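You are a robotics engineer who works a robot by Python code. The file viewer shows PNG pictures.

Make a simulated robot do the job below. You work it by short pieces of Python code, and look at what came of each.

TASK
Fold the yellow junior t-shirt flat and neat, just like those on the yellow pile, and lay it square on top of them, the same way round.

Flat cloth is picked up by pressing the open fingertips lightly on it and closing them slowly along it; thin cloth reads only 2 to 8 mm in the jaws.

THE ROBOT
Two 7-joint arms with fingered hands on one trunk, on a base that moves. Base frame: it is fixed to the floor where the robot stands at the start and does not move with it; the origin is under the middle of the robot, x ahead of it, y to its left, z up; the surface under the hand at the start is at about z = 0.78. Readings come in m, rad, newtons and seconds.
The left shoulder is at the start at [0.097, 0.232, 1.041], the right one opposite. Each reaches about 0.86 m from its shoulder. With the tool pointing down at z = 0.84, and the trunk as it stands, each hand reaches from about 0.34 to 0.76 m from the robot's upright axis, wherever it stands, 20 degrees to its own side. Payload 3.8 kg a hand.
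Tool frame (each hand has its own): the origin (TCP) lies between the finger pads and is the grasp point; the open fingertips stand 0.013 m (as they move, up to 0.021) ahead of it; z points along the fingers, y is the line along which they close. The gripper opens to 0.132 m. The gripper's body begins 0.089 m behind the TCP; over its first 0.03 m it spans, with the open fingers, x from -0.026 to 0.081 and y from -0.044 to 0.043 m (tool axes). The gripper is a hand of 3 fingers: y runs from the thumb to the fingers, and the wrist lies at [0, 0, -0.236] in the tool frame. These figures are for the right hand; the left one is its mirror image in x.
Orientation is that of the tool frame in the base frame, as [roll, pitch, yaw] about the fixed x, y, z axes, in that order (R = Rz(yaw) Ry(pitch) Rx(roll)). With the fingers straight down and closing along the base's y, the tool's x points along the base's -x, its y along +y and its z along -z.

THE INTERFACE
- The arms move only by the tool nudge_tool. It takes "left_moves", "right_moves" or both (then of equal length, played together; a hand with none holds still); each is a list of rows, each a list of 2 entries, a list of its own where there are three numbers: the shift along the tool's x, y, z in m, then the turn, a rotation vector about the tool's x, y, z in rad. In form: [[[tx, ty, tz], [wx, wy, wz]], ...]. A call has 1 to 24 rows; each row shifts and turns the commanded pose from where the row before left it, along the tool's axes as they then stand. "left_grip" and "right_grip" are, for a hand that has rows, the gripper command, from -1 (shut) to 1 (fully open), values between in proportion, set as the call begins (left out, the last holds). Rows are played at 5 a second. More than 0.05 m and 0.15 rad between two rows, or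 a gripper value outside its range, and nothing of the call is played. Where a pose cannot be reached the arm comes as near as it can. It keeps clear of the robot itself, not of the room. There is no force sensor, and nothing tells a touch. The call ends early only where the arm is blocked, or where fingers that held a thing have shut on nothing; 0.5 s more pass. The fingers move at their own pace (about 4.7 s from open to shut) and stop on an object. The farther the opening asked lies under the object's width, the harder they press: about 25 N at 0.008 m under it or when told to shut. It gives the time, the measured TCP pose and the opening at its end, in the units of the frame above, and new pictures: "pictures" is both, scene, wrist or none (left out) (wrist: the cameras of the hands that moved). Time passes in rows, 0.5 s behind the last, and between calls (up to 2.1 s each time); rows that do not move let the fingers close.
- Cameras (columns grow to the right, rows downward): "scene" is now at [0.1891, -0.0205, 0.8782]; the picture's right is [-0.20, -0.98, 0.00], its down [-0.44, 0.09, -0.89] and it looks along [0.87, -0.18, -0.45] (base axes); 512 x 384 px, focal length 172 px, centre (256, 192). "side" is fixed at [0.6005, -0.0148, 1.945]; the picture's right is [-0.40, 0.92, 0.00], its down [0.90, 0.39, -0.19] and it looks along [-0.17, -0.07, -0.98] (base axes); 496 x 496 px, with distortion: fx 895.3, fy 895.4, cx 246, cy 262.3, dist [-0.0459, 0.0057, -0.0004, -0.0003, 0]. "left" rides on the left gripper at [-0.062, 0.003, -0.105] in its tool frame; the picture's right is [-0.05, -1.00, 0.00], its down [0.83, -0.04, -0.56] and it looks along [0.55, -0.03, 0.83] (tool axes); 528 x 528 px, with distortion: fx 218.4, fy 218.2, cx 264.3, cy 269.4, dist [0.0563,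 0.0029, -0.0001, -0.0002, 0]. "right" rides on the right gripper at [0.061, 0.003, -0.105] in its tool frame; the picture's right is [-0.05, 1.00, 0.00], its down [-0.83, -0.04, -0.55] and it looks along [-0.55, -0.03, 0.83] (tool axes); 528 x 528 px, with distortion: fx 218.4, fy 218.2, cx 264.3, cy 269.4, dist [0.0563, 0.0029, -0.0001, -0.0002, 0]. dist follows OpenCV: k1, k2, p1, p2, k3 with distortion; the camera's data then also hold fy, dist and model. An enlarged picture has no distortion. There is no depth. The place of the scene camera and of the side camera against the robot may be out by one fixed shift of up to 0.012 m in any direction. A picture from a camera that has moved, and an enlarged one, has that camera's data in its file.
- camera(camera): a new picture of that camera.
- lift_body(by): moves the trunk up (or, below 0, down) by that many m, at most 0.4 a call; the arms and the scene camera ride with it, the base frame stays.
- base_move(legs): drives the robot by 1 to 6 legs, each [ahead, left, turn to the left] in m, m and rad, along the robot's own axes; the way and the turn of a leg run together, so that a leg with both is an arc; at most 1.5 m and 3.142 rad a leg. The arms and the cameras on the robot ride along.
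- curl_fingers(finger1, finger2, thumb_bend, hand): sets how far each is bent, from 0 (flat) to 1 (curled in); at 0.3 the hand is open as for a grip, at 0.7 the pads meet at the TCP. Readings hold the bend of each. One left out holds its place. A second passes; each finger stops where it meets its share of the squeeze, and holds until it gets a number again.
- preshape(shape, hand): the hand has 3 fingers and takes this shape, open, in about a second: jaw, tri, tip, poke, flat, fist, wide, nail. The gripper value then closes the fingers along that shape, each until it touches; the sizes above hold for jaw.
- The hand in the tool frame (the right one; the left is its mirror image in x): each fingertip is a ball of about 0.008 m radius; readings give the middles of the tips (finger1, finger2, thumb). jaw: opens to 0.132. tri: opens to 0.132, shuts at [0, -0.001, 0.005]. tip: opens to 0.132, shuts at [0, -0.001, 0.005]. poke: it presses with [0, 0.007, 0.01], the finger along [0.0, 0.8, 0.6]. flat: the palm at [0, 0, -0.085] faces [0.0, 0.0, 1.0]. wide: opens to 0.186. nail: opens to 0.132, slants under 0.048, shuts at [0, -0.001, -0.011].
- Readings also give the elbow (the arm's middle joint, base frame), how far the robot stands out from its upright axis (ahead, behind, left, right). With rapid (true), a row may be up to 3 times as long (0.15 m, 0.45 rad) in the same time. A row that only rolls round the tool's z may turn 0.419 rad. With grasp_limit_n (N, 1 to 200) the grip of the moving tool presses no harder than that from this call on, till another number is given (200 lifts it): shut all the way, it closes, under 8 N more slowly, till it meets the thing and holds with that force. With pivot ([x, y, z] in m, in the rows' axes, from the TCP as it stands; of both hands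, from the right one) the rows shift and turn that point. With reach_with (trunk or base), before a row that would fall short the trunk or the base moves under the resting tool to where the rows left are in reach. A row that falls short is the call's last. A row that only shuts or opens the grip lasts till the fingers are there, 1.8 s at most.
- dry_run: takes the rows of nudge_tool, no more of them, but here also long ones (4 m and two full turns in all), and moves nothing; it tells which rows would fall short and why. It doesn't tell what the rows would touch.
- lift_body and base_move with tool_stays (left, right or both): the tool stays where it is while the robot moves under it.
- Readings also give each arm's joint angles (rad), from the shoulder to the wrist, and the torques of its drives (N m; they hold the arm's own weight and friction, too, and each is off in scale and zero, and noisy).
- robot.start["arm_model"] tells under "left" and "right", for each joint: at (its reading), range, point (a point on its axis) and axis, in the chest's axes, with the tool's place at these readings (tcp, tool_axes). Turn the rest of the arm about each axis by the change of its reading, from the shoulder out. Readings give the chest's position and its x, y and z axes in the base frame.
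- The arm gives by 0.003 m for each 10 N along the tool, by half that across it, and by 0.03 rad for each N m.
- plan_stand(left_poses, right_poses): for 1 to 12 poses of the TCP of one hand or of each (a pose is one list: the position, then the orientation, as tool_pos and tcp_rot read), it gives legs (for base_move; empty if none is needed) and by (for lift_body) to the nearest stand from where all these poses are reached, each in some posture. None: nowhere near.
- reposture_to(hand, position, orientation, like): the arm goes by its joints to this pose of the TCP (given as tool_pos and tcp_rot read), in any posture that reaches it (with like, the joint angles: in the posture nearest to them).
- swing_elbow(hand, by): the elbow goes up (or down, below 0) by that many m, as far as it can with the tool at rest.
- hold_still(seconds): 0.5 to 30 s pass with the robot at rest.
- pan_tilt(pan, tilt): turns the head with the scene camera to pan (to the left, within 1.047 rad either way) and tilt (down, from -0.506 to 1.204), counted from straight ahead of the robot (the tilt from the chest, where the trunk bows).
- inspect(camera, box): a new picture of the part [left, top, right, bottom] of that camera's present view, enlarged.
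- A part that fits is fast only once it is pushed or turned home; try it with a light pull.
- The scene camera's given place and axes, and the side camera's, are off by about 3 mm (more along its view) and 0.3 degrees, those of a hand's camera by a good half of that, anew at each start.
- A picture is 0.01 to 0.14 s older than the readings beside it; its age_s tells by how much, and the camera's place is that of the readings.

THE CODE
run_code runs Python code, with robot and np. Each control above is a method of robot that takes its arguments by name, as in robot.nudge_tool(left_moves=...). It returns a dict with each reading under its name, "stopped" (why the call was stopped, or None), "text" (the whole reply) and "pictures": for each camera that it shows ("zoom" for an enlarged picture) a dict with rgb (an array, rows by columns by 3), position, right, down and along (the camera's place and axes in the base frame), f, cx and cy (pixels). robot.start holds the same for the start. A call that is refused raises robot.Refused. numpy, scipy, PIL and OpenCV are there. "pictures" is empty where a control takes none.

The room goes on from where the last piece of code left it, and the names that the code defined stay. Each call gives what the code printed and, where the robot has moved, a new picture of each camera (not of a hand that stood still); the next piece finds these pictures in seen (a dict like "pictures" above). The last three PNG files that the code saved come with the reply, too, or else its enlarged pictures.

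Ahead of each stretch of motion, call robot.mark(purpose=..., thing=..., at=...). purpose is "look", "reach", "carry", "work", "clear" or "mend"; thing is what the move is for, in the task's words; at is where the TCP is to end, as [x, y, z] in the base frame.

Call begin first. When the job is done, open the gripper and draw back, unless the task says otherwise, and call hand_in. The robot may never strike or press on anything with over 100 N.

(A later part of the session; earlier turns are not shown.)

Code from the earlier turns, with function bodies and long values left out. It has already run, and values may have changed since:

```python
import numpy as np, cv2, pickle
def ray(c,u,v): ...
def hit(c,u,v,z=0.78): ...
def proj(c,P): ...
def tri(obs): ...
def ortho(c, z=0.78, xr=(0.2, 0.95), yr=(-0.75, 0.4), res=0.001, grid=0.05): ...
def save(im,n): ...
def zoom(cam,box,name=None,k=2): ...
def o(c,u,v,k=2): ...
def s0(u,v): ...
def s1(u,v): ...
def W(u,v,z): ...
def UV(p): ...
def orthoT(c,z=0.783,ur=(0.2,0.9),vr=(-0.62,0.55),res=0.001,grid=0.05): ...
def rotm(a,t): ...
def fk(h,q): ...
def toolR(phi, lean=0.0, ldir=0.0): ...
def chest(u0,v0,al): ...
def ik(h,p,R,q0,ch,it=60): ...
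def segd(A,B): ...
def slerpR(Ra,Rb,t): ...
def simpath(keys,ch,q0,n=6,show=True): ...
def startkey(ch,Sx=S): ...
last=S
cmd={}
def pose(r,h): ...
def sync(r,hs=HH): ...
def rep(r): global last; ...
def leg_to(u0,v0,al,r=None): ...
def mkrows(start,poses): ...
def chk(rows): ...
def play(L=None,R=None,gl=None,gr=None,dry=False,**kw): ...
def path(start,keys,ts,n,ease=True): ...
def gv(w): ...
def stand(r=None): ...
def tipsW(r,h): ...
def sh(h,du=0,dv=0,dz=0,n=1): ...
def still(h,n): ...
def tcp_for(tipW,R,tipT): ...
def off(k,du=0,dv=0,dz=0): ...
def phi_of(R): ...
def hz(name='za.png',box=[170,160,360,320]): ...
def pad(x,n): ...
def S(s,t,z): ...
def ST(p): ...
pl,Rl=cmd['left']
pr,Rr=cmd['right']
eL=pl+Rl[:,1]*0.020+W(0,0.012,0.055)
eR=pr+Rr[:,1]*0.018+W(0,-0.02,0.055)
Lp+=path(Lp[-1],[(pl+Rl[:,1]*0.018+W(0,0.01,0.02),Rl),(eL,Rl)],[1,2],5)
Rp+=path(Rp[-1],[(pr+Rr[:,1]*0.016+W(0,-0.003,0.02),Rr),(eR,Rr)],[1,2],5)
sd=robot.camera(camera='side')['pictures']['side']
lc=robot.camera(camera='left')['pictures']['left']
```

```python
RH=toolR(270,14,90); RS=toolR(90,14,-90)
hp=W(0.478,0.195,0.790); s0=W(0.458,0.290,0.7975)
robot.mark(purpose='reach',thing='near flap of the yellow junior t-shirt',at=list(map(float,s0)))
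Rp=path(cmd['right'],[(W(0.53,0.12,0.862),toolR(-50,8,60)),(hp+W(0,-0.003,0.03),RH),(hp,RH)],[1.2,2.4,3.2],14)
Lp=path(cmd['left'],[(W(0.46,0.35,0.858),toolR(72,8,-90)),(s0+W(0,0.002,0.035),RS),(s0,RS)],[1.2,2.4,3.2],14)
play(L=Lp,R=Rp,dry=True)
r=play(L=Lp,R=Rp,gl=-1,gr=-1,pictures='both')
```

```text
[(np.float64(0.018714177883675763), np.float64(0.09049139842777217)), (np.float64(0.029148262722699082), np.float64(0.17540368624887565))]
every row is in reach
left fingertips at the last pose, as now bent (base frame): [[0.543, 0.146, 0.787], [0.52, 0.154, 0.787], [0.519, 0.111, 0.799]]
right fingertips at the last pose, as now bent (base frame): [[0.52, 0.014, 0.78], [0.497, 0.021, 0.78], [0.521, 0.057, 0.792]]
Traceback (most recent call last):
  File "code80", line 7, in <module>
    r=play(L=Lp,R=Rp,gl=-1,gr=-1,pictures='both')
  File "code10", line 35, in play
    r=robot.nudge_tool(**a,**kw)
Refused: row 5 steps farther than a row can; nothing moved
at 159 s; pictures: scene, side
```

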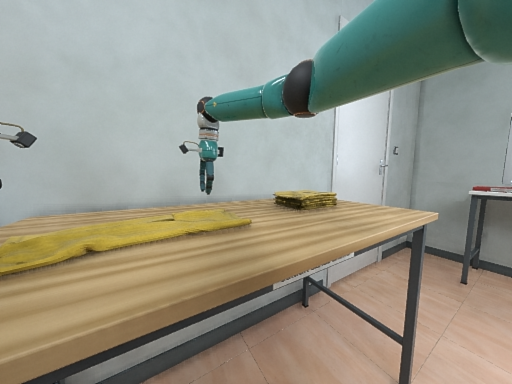

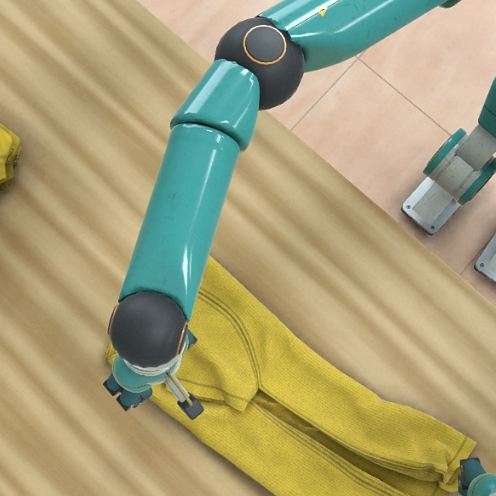

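```python
Rp=path(cmd['right'],[(W(0.53,0.12,0.862),toolR(-50,8,60)),(hp+W(0,-0.003,0.03),RH),(hp,RH)],[1.3,2.5,3.2],17)
Lp=path(cmd['left'],[(W(0.46,0.35,0.858),toolR(72,8,-90)),(s0+W(0,0.002,0.035),RS),(s0,RS)],[1.3,2.5,3.2],17)
r=play(L=Lp,R=Rp,gl=-1,gr=-1,pictures='both')
```

```text
t 162.8 stopped None base [-0.1361  0.248 ] al 3.1 chest z 1.0277
  left uvz [0.4571 0.2898 0.7984] off [-0.0009 -0.0002  0.0009] 0.1deg w 0.0 tips [-0.0123 -0.0006  0.0031  0.0123 -0.001   0.0036 -0.0007 -0.0015  0.0008] q [ 2.07  0.76 -1.42  1.32 -1.33  1.28 -0.64]
  right uvz [0.4771 0.1954 0.791 ] off [-0.0009  0.0004  0.001 ] 0.2deg w 0.0 tips [ 0.0118 -0.0003  0.0039 -0.0116  0.0001  0.0028  0.0005 -0.0017  0.0024] q [ 2.    0.92 -1.38  1.38 -1.36  1.29 -0.65]
at 163 s; pictures: scene, right, left, side
```

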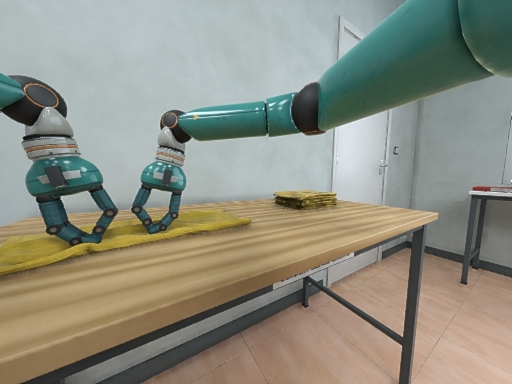

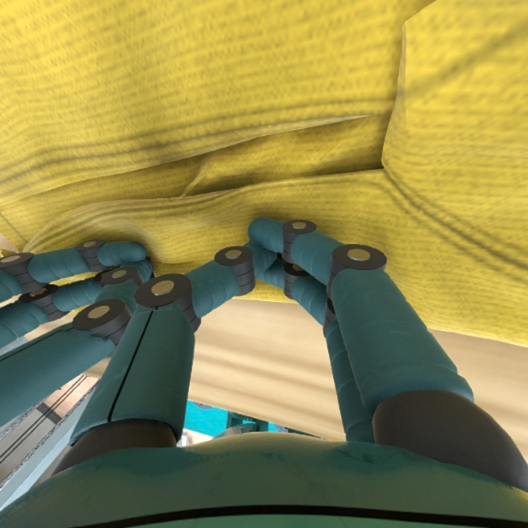

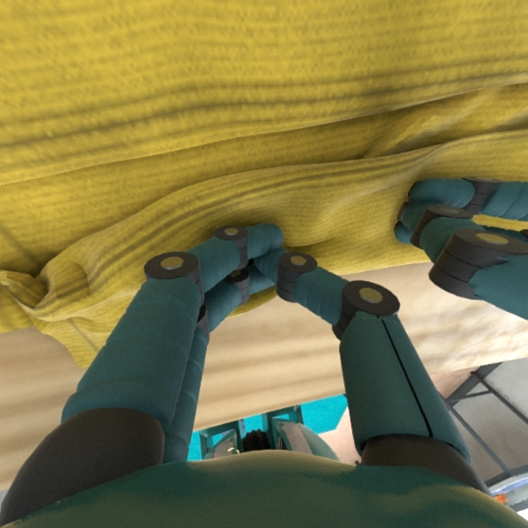

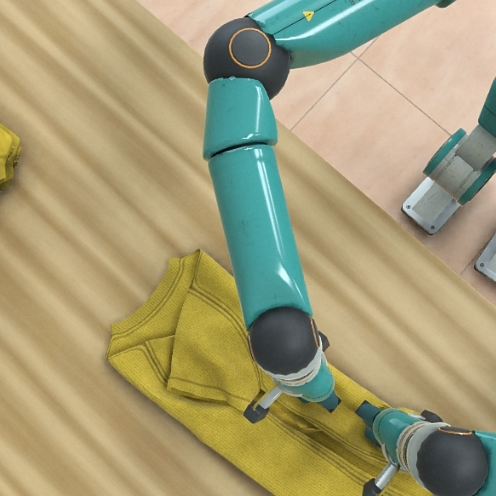

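```python
robot.mark(purpose='work',thing='smooth the near flap of the yellow junior t-shirt',at=list(map(float,W(0.462,0.45,0.81))))
Rp=pad(sh('right',dz=-0.004,n=1),14)
Lp=still('left',1)+path(cmd['left'],[(W(0.460,0.36,0.7975),RS),(W(0.462,0.435,0.7975),RS),(W(0.462,0.455,0.825),RS)],[1,2,2.5],13)
r=play(L=Lp,R=Rp,pictures='both')
sd=robot.camera(camera='side')['pictures']['side']
save(orthoT(sd,0.79,(0.32,0.70),(-0.15,0.50),0.0005,0.02),'a.png')
zoom('scene',[0,160,270,290],'b.png',k=2)
lc=robot.camera(camera='left')['pictures']['left']
save(orthoT(lc,0.792,(0.34,0.64),(0.25,0.50),0.0003,0.02),'c.png')
```

```text
t 166.1 stopped None base [-0.1361  0.248 ] al 3.1 chest z 1.0276
  left uvz [0.4602 0.4486 0.8238] off [-0.0018 -0.0064 -0.0012] 0.8deg w 0.0 tips [-0.0117 -0.0027  0.0017  0.0117 -0.005   0.0017  0.0003 -0.0048  0.0032] q [ 1.99  1.11 -1.35  1.41 -1.27  1.37 -0.91]
  right uvz [0.4759 0.2024 0.7893] off [-0.0021  0.0074  0.0033] 1.1deg w 0.0 tips [ 0.0113 -0.0041  0.0026 -0.0117 -0.0038  0.0023 -0.0003 -0.006   0.0036] q [ 1.99  0.91 -1.38  1.38 -1.36  1.28 -0.65]
at 167 s; pictures: scene, right, left, side, a.png, b.png, c.png
```

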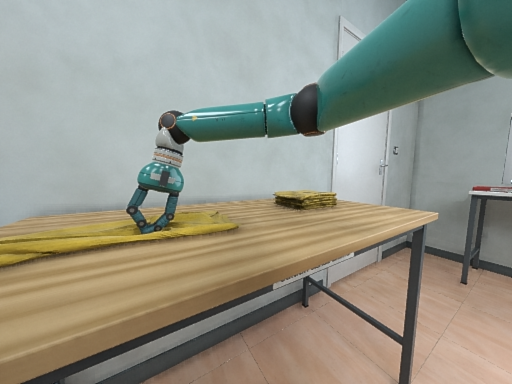

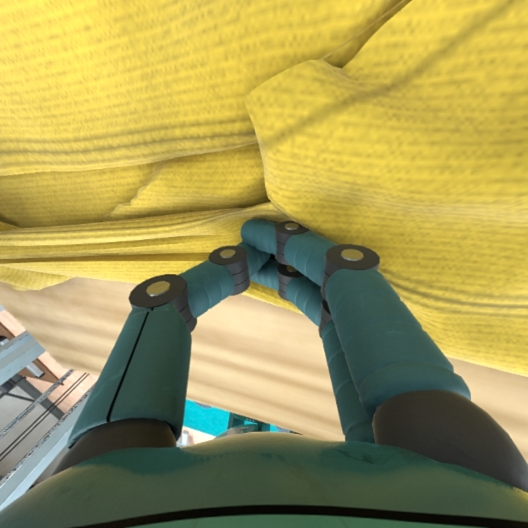

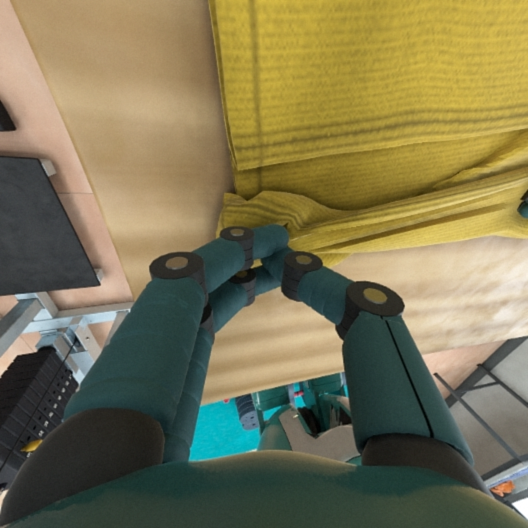

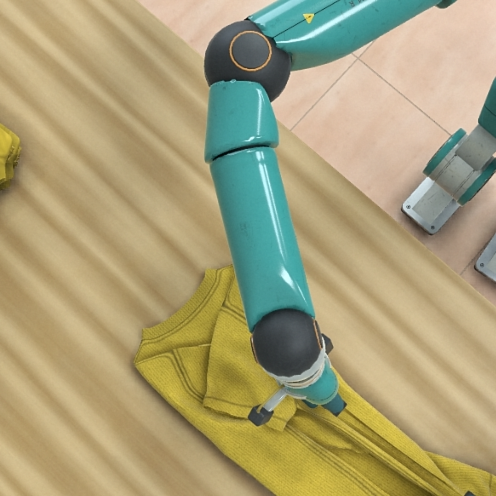

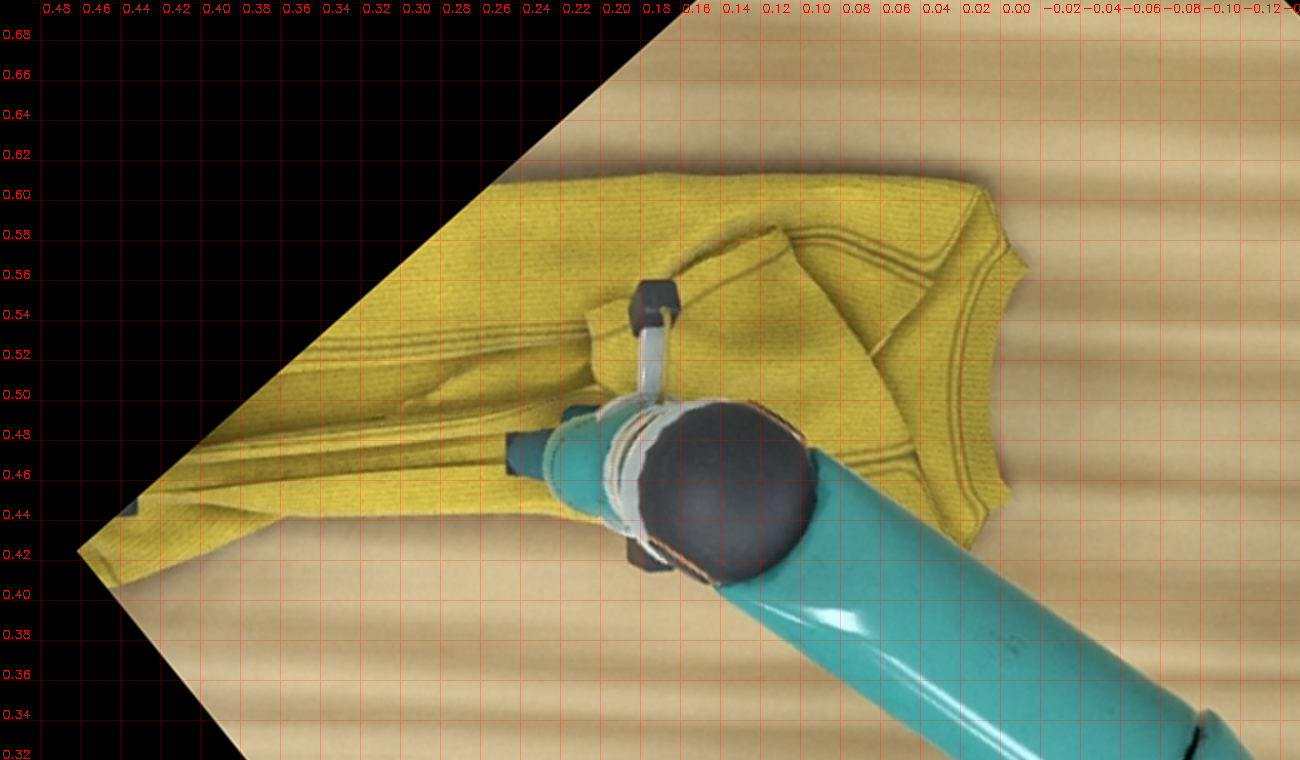

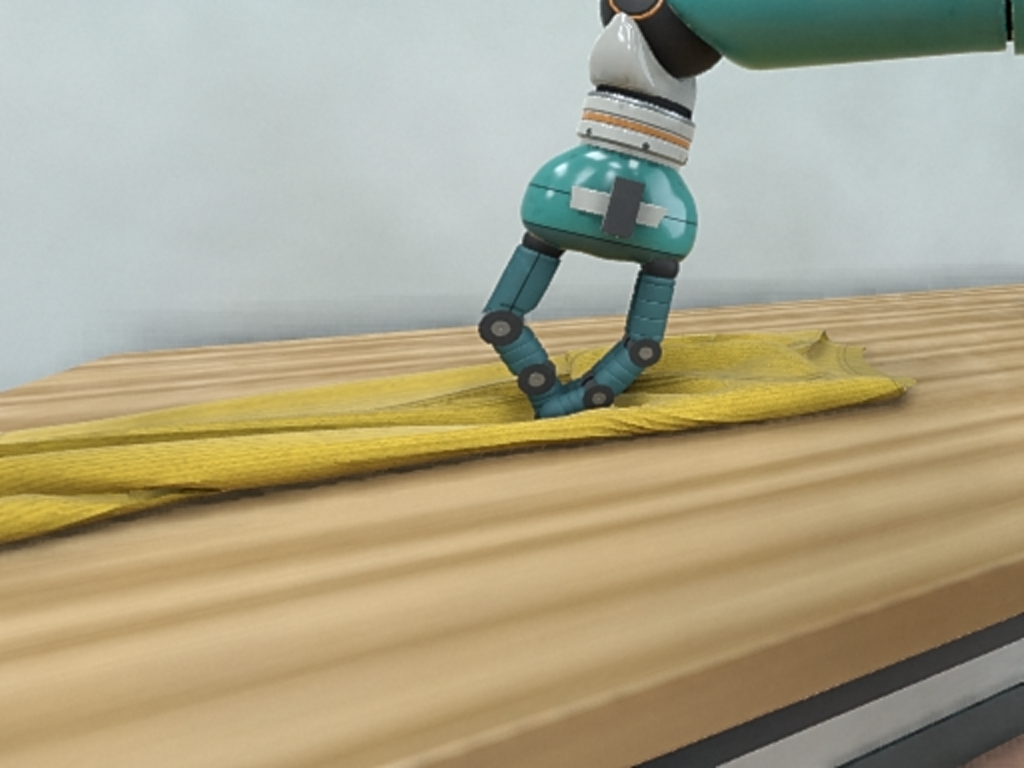

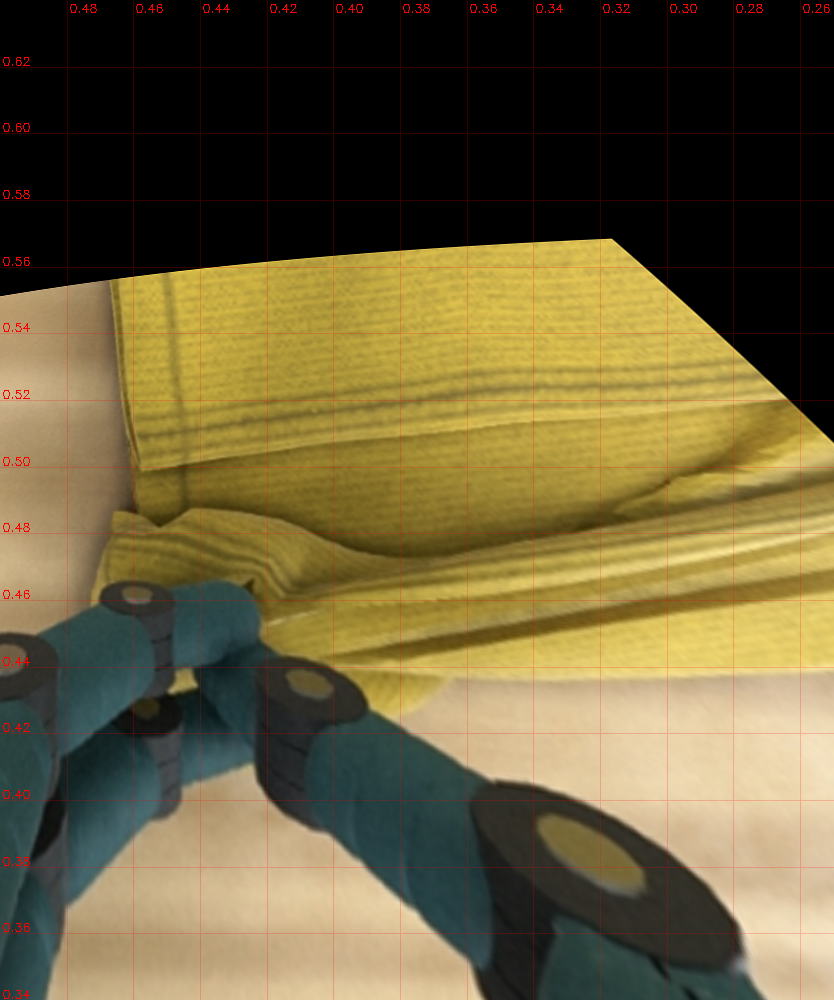

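```python
robot.mark(purpose='mend',thing='near flap of the yellow junior t-shirt',at=list(map(float,W(0.46,0.43,0.85))))
Lp=path(cmd['left'],[(W(0.462,0.428,0.808),toolR(90,8,-90))],[1],4)
r=play(L=Lp)
R0=cmd['left'][1]; p0=cmd['left'][0]
Lp=path(cmd['left'],[(p0+W(0,0.004,0.002),R0)],[1],4,ease=False); Lp+=path(Lp[-1],[(p0+W(0,0.006,0.045),R0)],[1],4)
r=play(L=Lp,gl=gv(0.03),pictures='both')
sd=robot.camera(camera='side')['pictures']['side']
save(orthoT(sd,0.79,(0.32,0.70),(-0.15,0.50),0.0005,0.02),'a.png')
zoom('scene',[0,160,270,290],'b.png',k=2)
lc=robot.camera(camera='left')['pictures']['left']
save(orthoT(lc,0.792,(0.34,0.64),(0.25,0.50),0.0003,0.02),'c.png')
```

```text
t 168.6 stopped None base [-0.1361  0.248 ] al 3.1 chest z 1.0301
  left uvz [0.4609 0.4268 0.8075] off [-0.0011 -0.0012 -0.0005] 0.4deg w 0.0 tips [-0.0117 -0.0027  0.0017  0.0118 -0.004   0.0024  0.0003 -0.004   0.0019] q [ 2.03  1.02 -1.43  1.41 -1.35  1.38 -0.81]
  right uvz [0.4767 0.1991 0.789 ] off [-0.0013  0.0041  0.003 ] 0.6deg w 0.0 tips [ 0.0113 -0.0041  0.0026 -0.0129 -0.0024  0.0021 -0.0001 -0.0045  0.0034] q [ 1.98  0.92 -1.38  1.38 -1.36  1.27 -0.65]
t 170.8 stopped None base [-0.1361  0.248 ] al 3.1 chest z 1.0301
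  left uvz [0.4606 0.4335 0.8521] off [-0.0014 -0.0005 -0.0009] 0.3deg w 0.03 tips [-0.0115  0.0227  0.0047  0.0124  0.0226  0.0044  0.0001 -0.0282  0.0058] q [ 2.09  1.05 -1.4   1.4  -1.31  1.46 -0.81]
  right uvz [0.4772 0.1973 0.789 ] off [-0.0008  0.0023  0.003 ] 0.4deg w 0.0 tips [ 0.0113 -0.0041  0.0026 -0.0129 -0.0024  0.0021  0.0001 -0.0037  0.0015] q [ 1.99  0.92 -1.38  1.38 -1.36  1.28 -0.65]
at 171 s; pictures: scene, right, left, side, a.png, b.png, c.png
```

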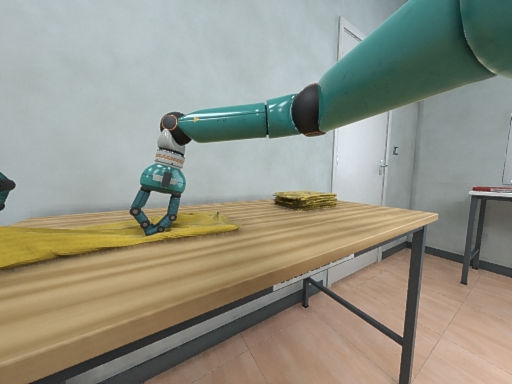

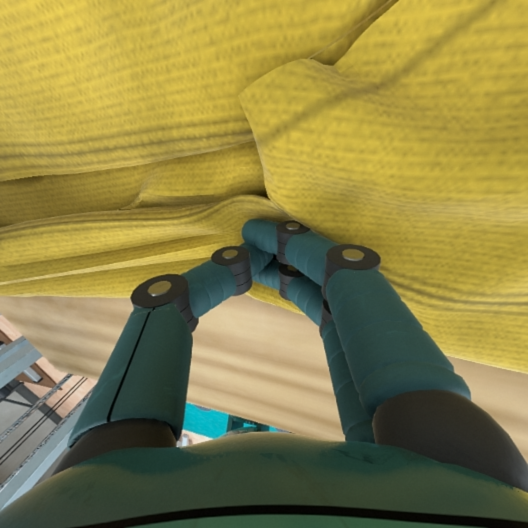

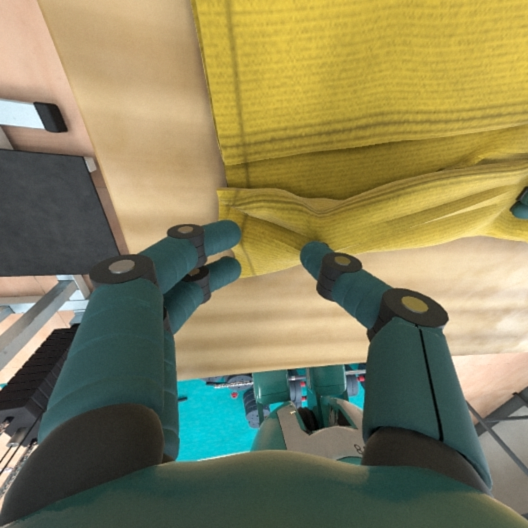

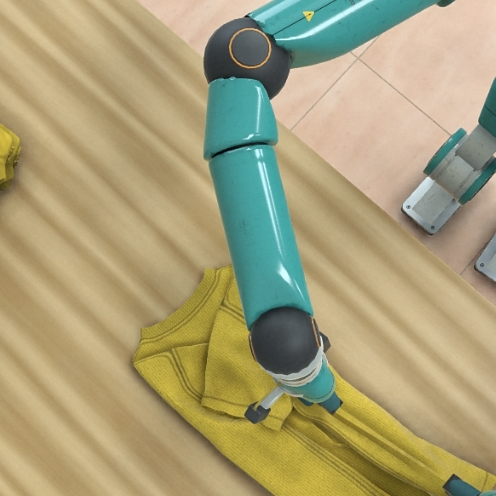

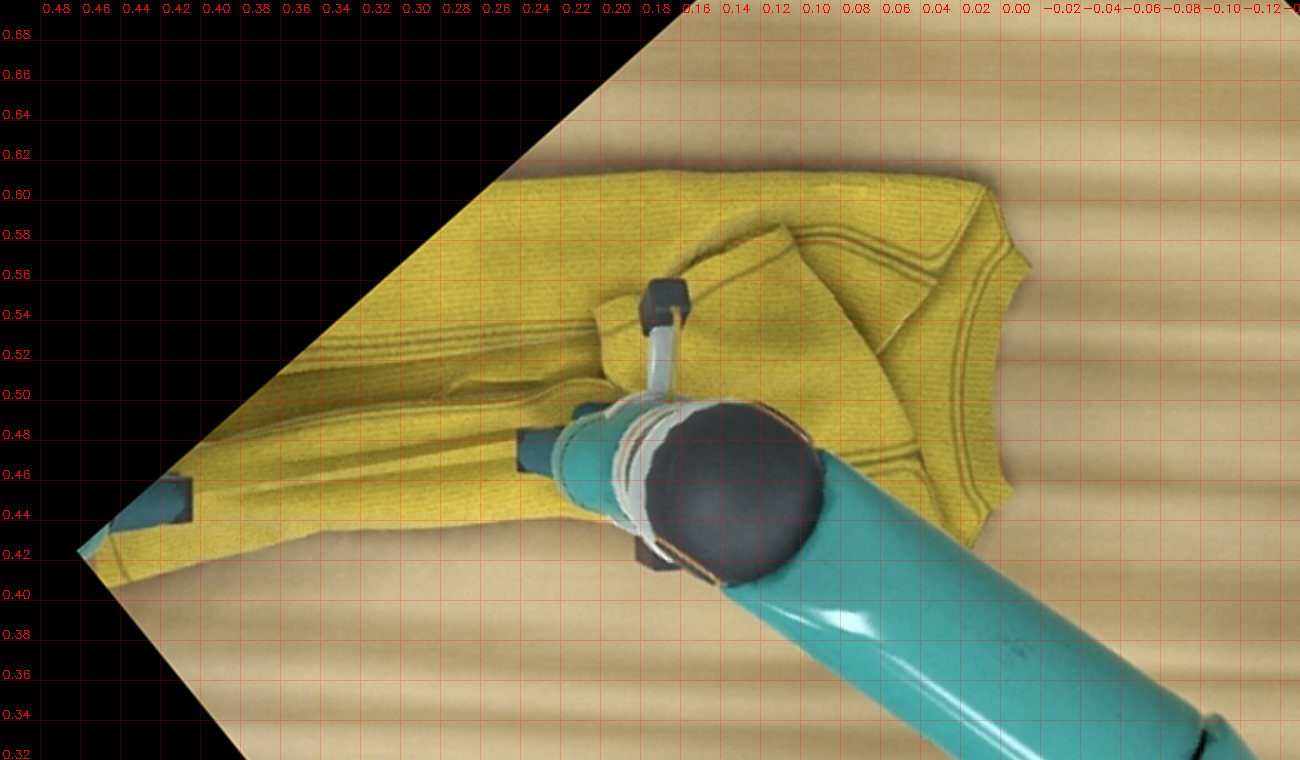

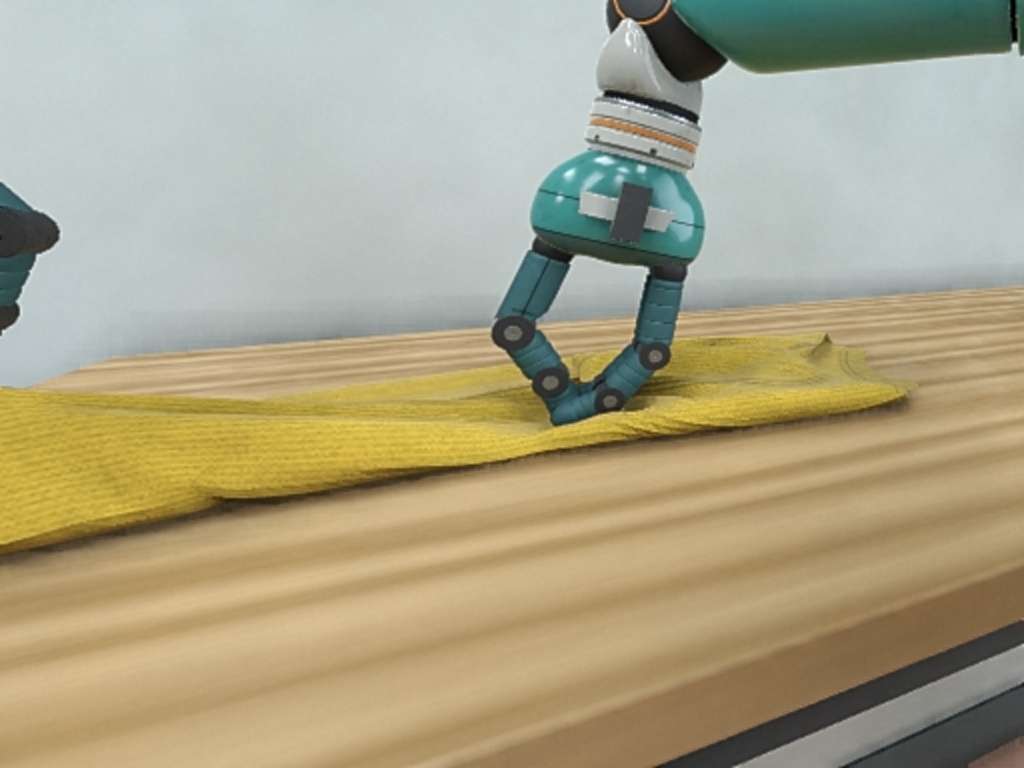

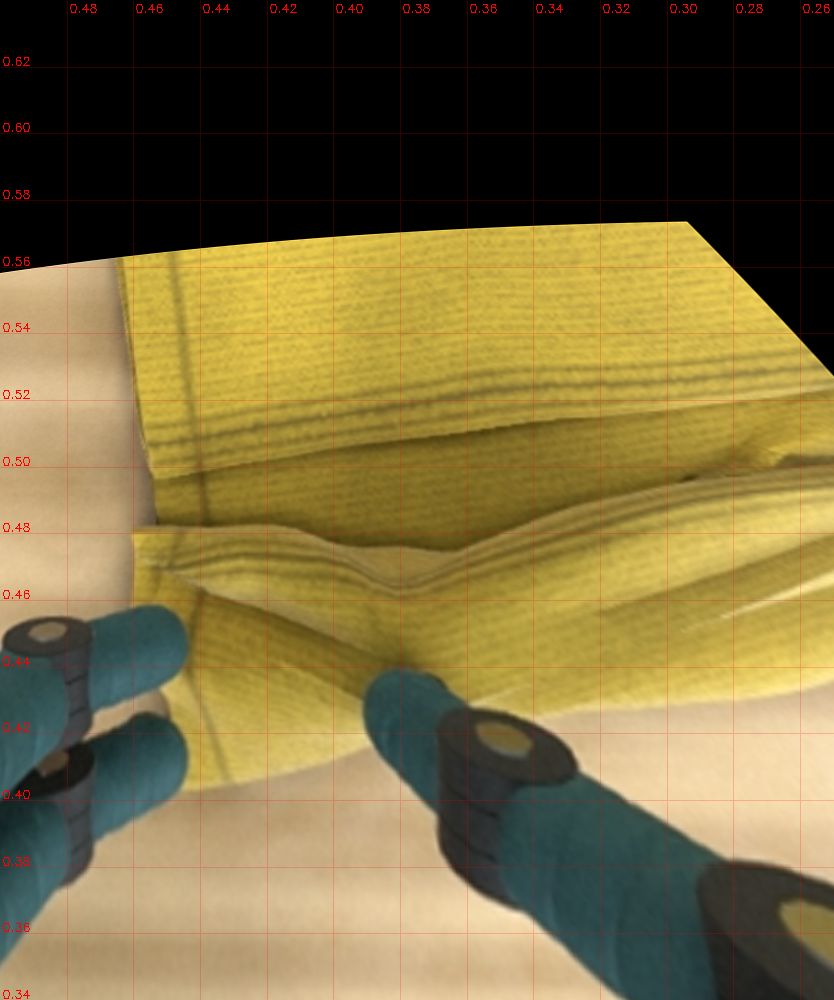

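```python
z2=zoom('left',[260,190,380,310],'a.png',k=2)
z3=zoom('right',[0,180,200,330],'b.png',k=2)
zoom('scene',[0,160,120,280],'c.png',k=2)
print(np.round([UV(t) for t in tipsW(last,'left')],4), last['left_bend'])
```

```text
[[0.472  0.4554 0.8442]
 [0.4481 0.4553 0.8445]
 [0.4605 0.4048 0.8504]] [0.61, 0.61, 0.6]
at 171 s; pictures: a.png, b.png, c.png
```

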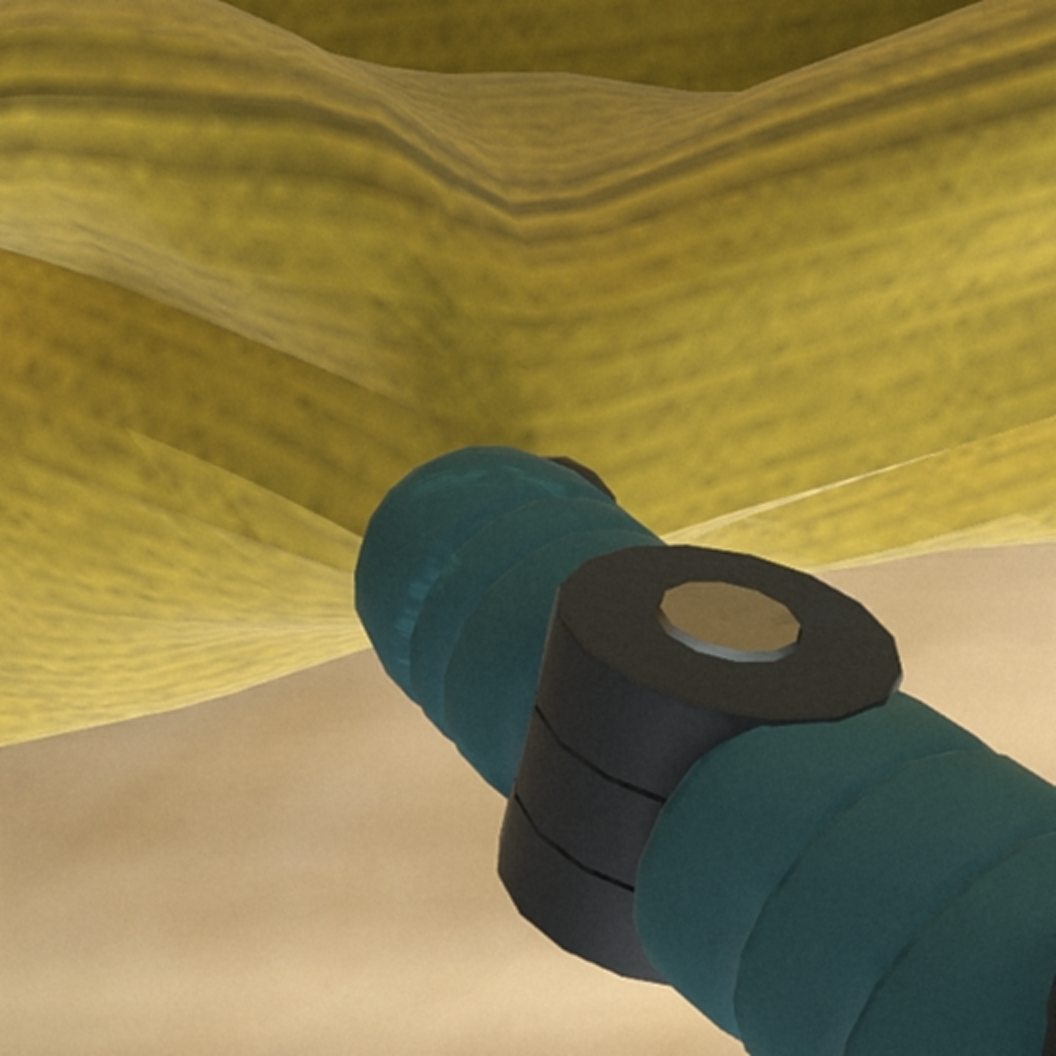

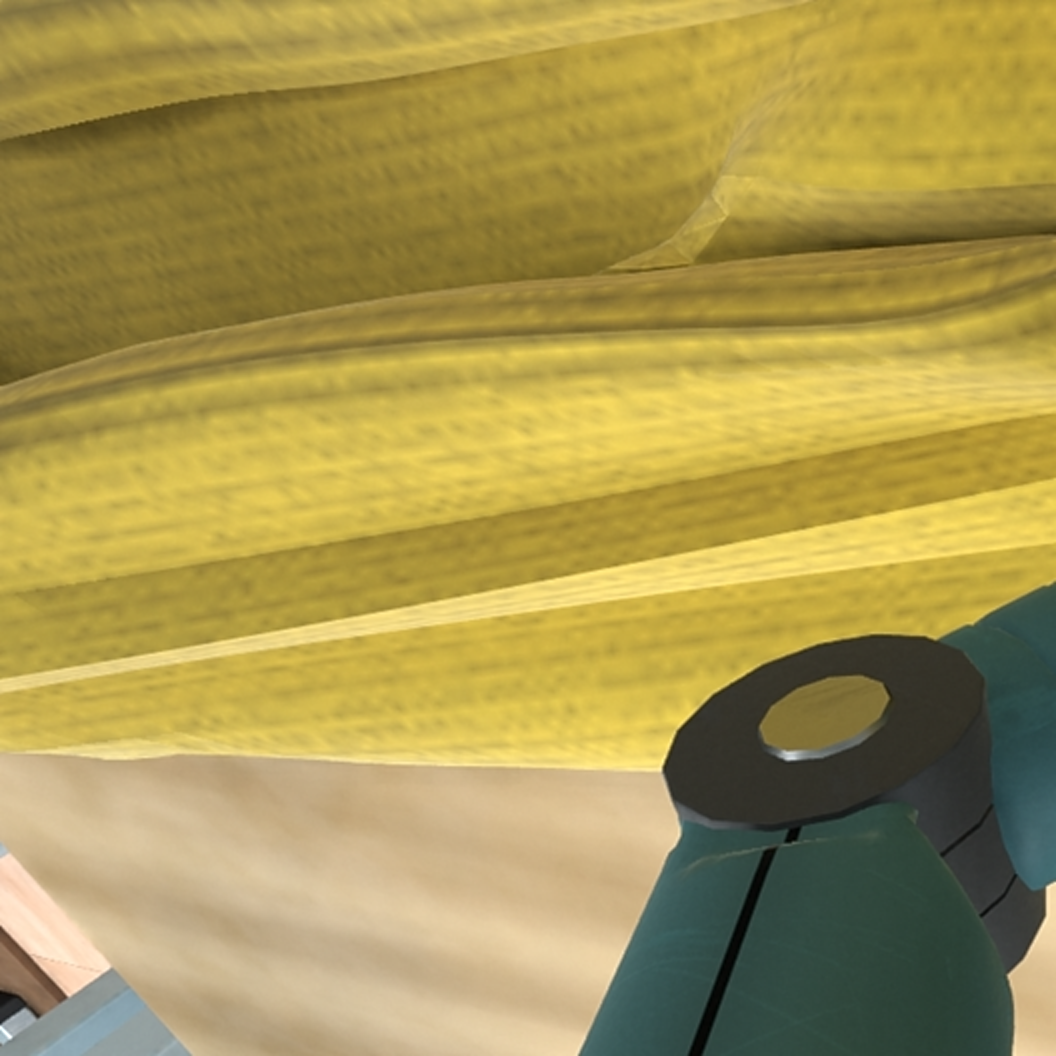

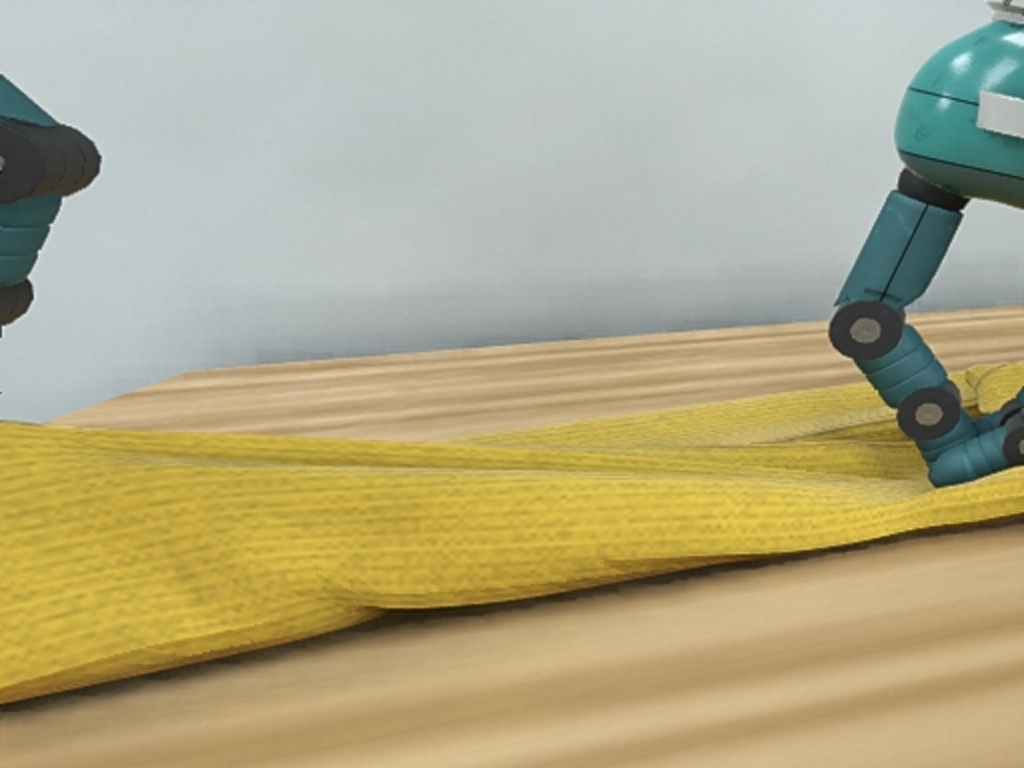

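```python
p0,R0=cmd['left']
Lp=path(cmd['left'],[(p0+W(0,0.002,0.0),toolR(90,16,-90))],[1],9,ease=False)
r=play(L=Lp,gl=gv(0.08),pictures='both')
z2=zoom('left',[240,150,440,350],'a.png',k=1.5)
zoom('scene',[0,160,270,290],'b.png',k=2)
print(np.round([UV(t) for t in tipsW(last,'left')],4), last['left_bend'])
```

```text
t 173.0 stopped None base [-0.1361  0.248 ] al 3.1 chest z 1.0301
  left uvz [0.4605 0.4364 0.8525] off [-0.0015  0.0004 -0.0005] 0.1deg w 0.0798 tips [-0.0124  0.0478  0.005   0.0112  0.0478  0.0052  0.0005 -0.0484  0.0044] q [ 2.03  1.1  -1.34  1.4  -1.23  1.4  -0.89]
  right uvz [0.4773 0.1968 0.7892] off [-0.0007  0.0018  0.0032] 0.3deg w 0.0 tips [ 0.0116 -0.0029  0.0038 -0.0129 -0.0024  0.0021  0.0001 -0.0037  0.0015] q [ 1.99  0.92 -1.38  1.38 -1.37  1.28 -0.65]
[[0.4728 0.4809 0.8345]
 [0.4492 0.4808 0.8343]
 [0.4601 0.3886 0.8616]] [0.46, 0.46, 0.46]
at 173 s; pictures: scene, left, side, a.png, b.png
```

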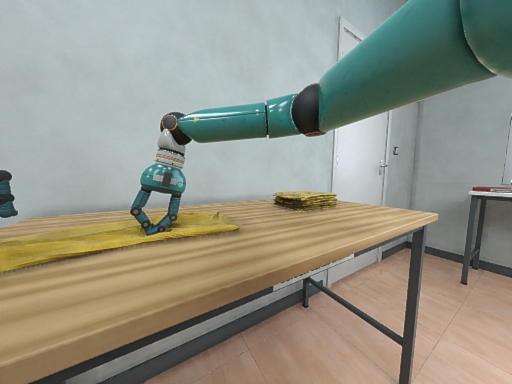

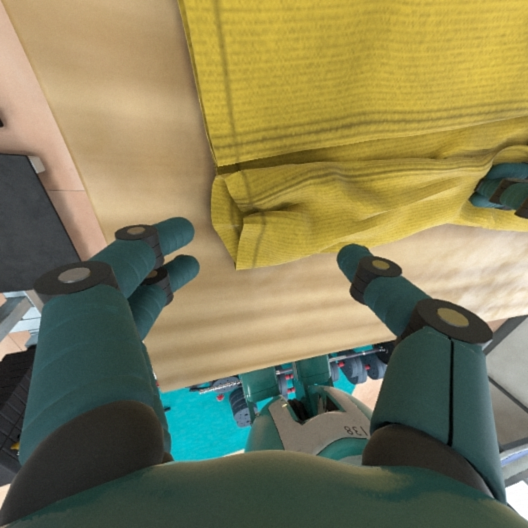

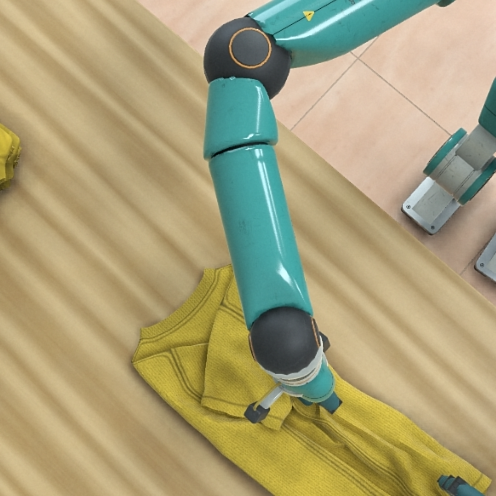

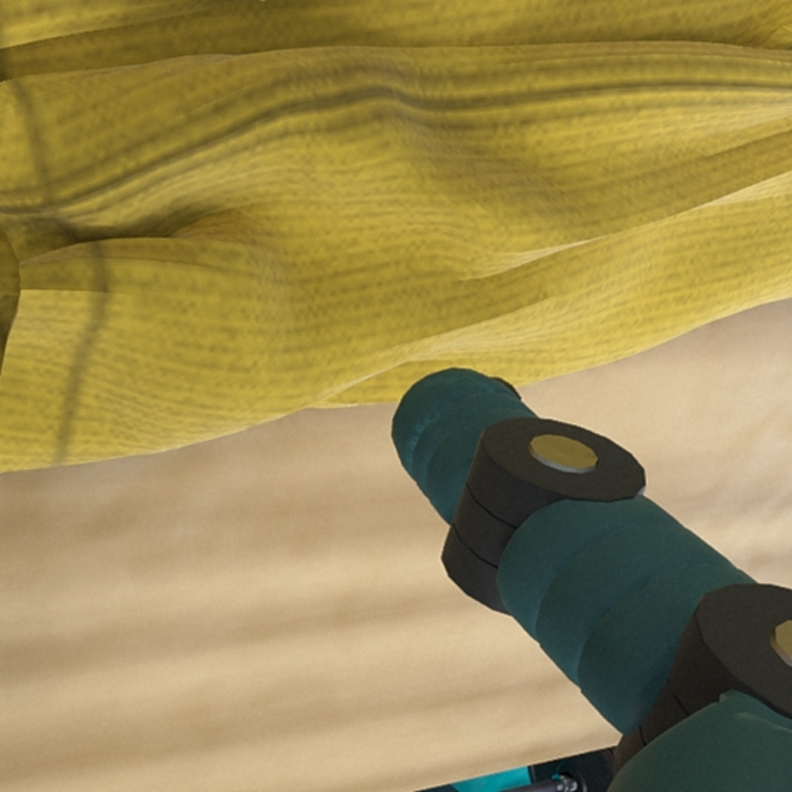

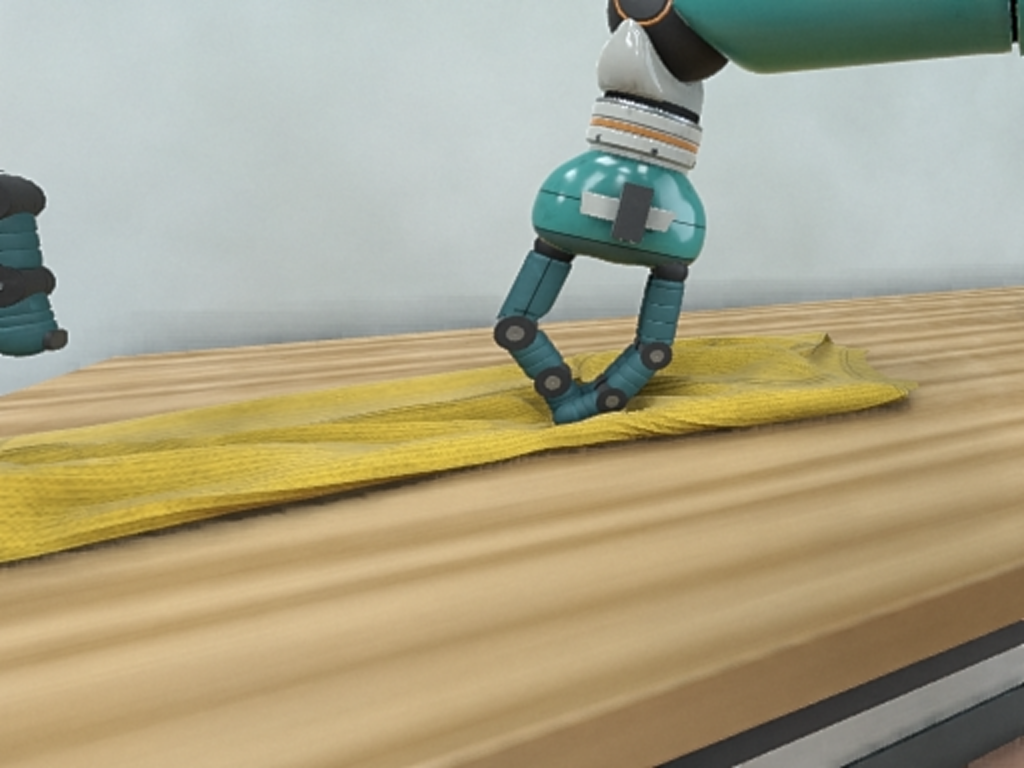

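```python
p0,R0=cmd['right']
robot.mark(purpose='clear',thing='near flap of the yellow junior t-shirt',at=list(map(float,W(0.50,0.17,0.86))))
Rp=path(cmd['right'],[(p0+W(0,0.004,0.012),R0),(p0+W(0.005,0.004,0.04),R0),(W(0.51,0.185,0.865),R0)],[1,2,3],7)
r=play(R=Rp,pictures='both')
sd=robot.camera(camera='side')['pictures']['side']
save(orthoT(sd,0.79,(0.32,0.70),(-0.10,0.50),0.0005,0.02),'a.png')
zoom('scene',[0,160,270,290],'b.png',k=2)
rc=robot.camera(camera='right')['pictures']['right']; lc=robot.camera(camera='left')['pictures']['left']
save(np.concatenate([orthoT(lc,0.792,(0.36,0.66),(0.25,0.50),0.0004,0.02),orthoT(rc,0.792,(0.36,0.66),(0.0,0.36),0.0004,0.02)],1),'c.png')
```

```text
t 174.9 stopped None base [-0.1361  0.248 ] al 3.1 chest z 1.0301
  left uvz [0.4608 0.4359 0.8526] off [-0.0012 -0.0001 -0.0004] 0.1deg w 0.0798 tips [-0.0124  0.0478  0.005   0.0112  0.0478  0.0052  0.0005 -0.0484  0.0044] q [ 2.03  1.1  -1.34  1.4  -1.23  1.4  -0.88]
  right uvz [0.509  0.1857 0.8653] off [-0.001   0.0007  0.0003] 0.1deg w 0.0 tips [ 0.0116  0.0013  0.0039 -0.012   0.0015  0.003   0.0001 -0.0037  0.0015] q [ 2.1   0.89 -1.33  1.18 -1.3   1.45 -0.76]
at 175 s; pictures: scene, right, side, a.png, b.png, c.png
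```

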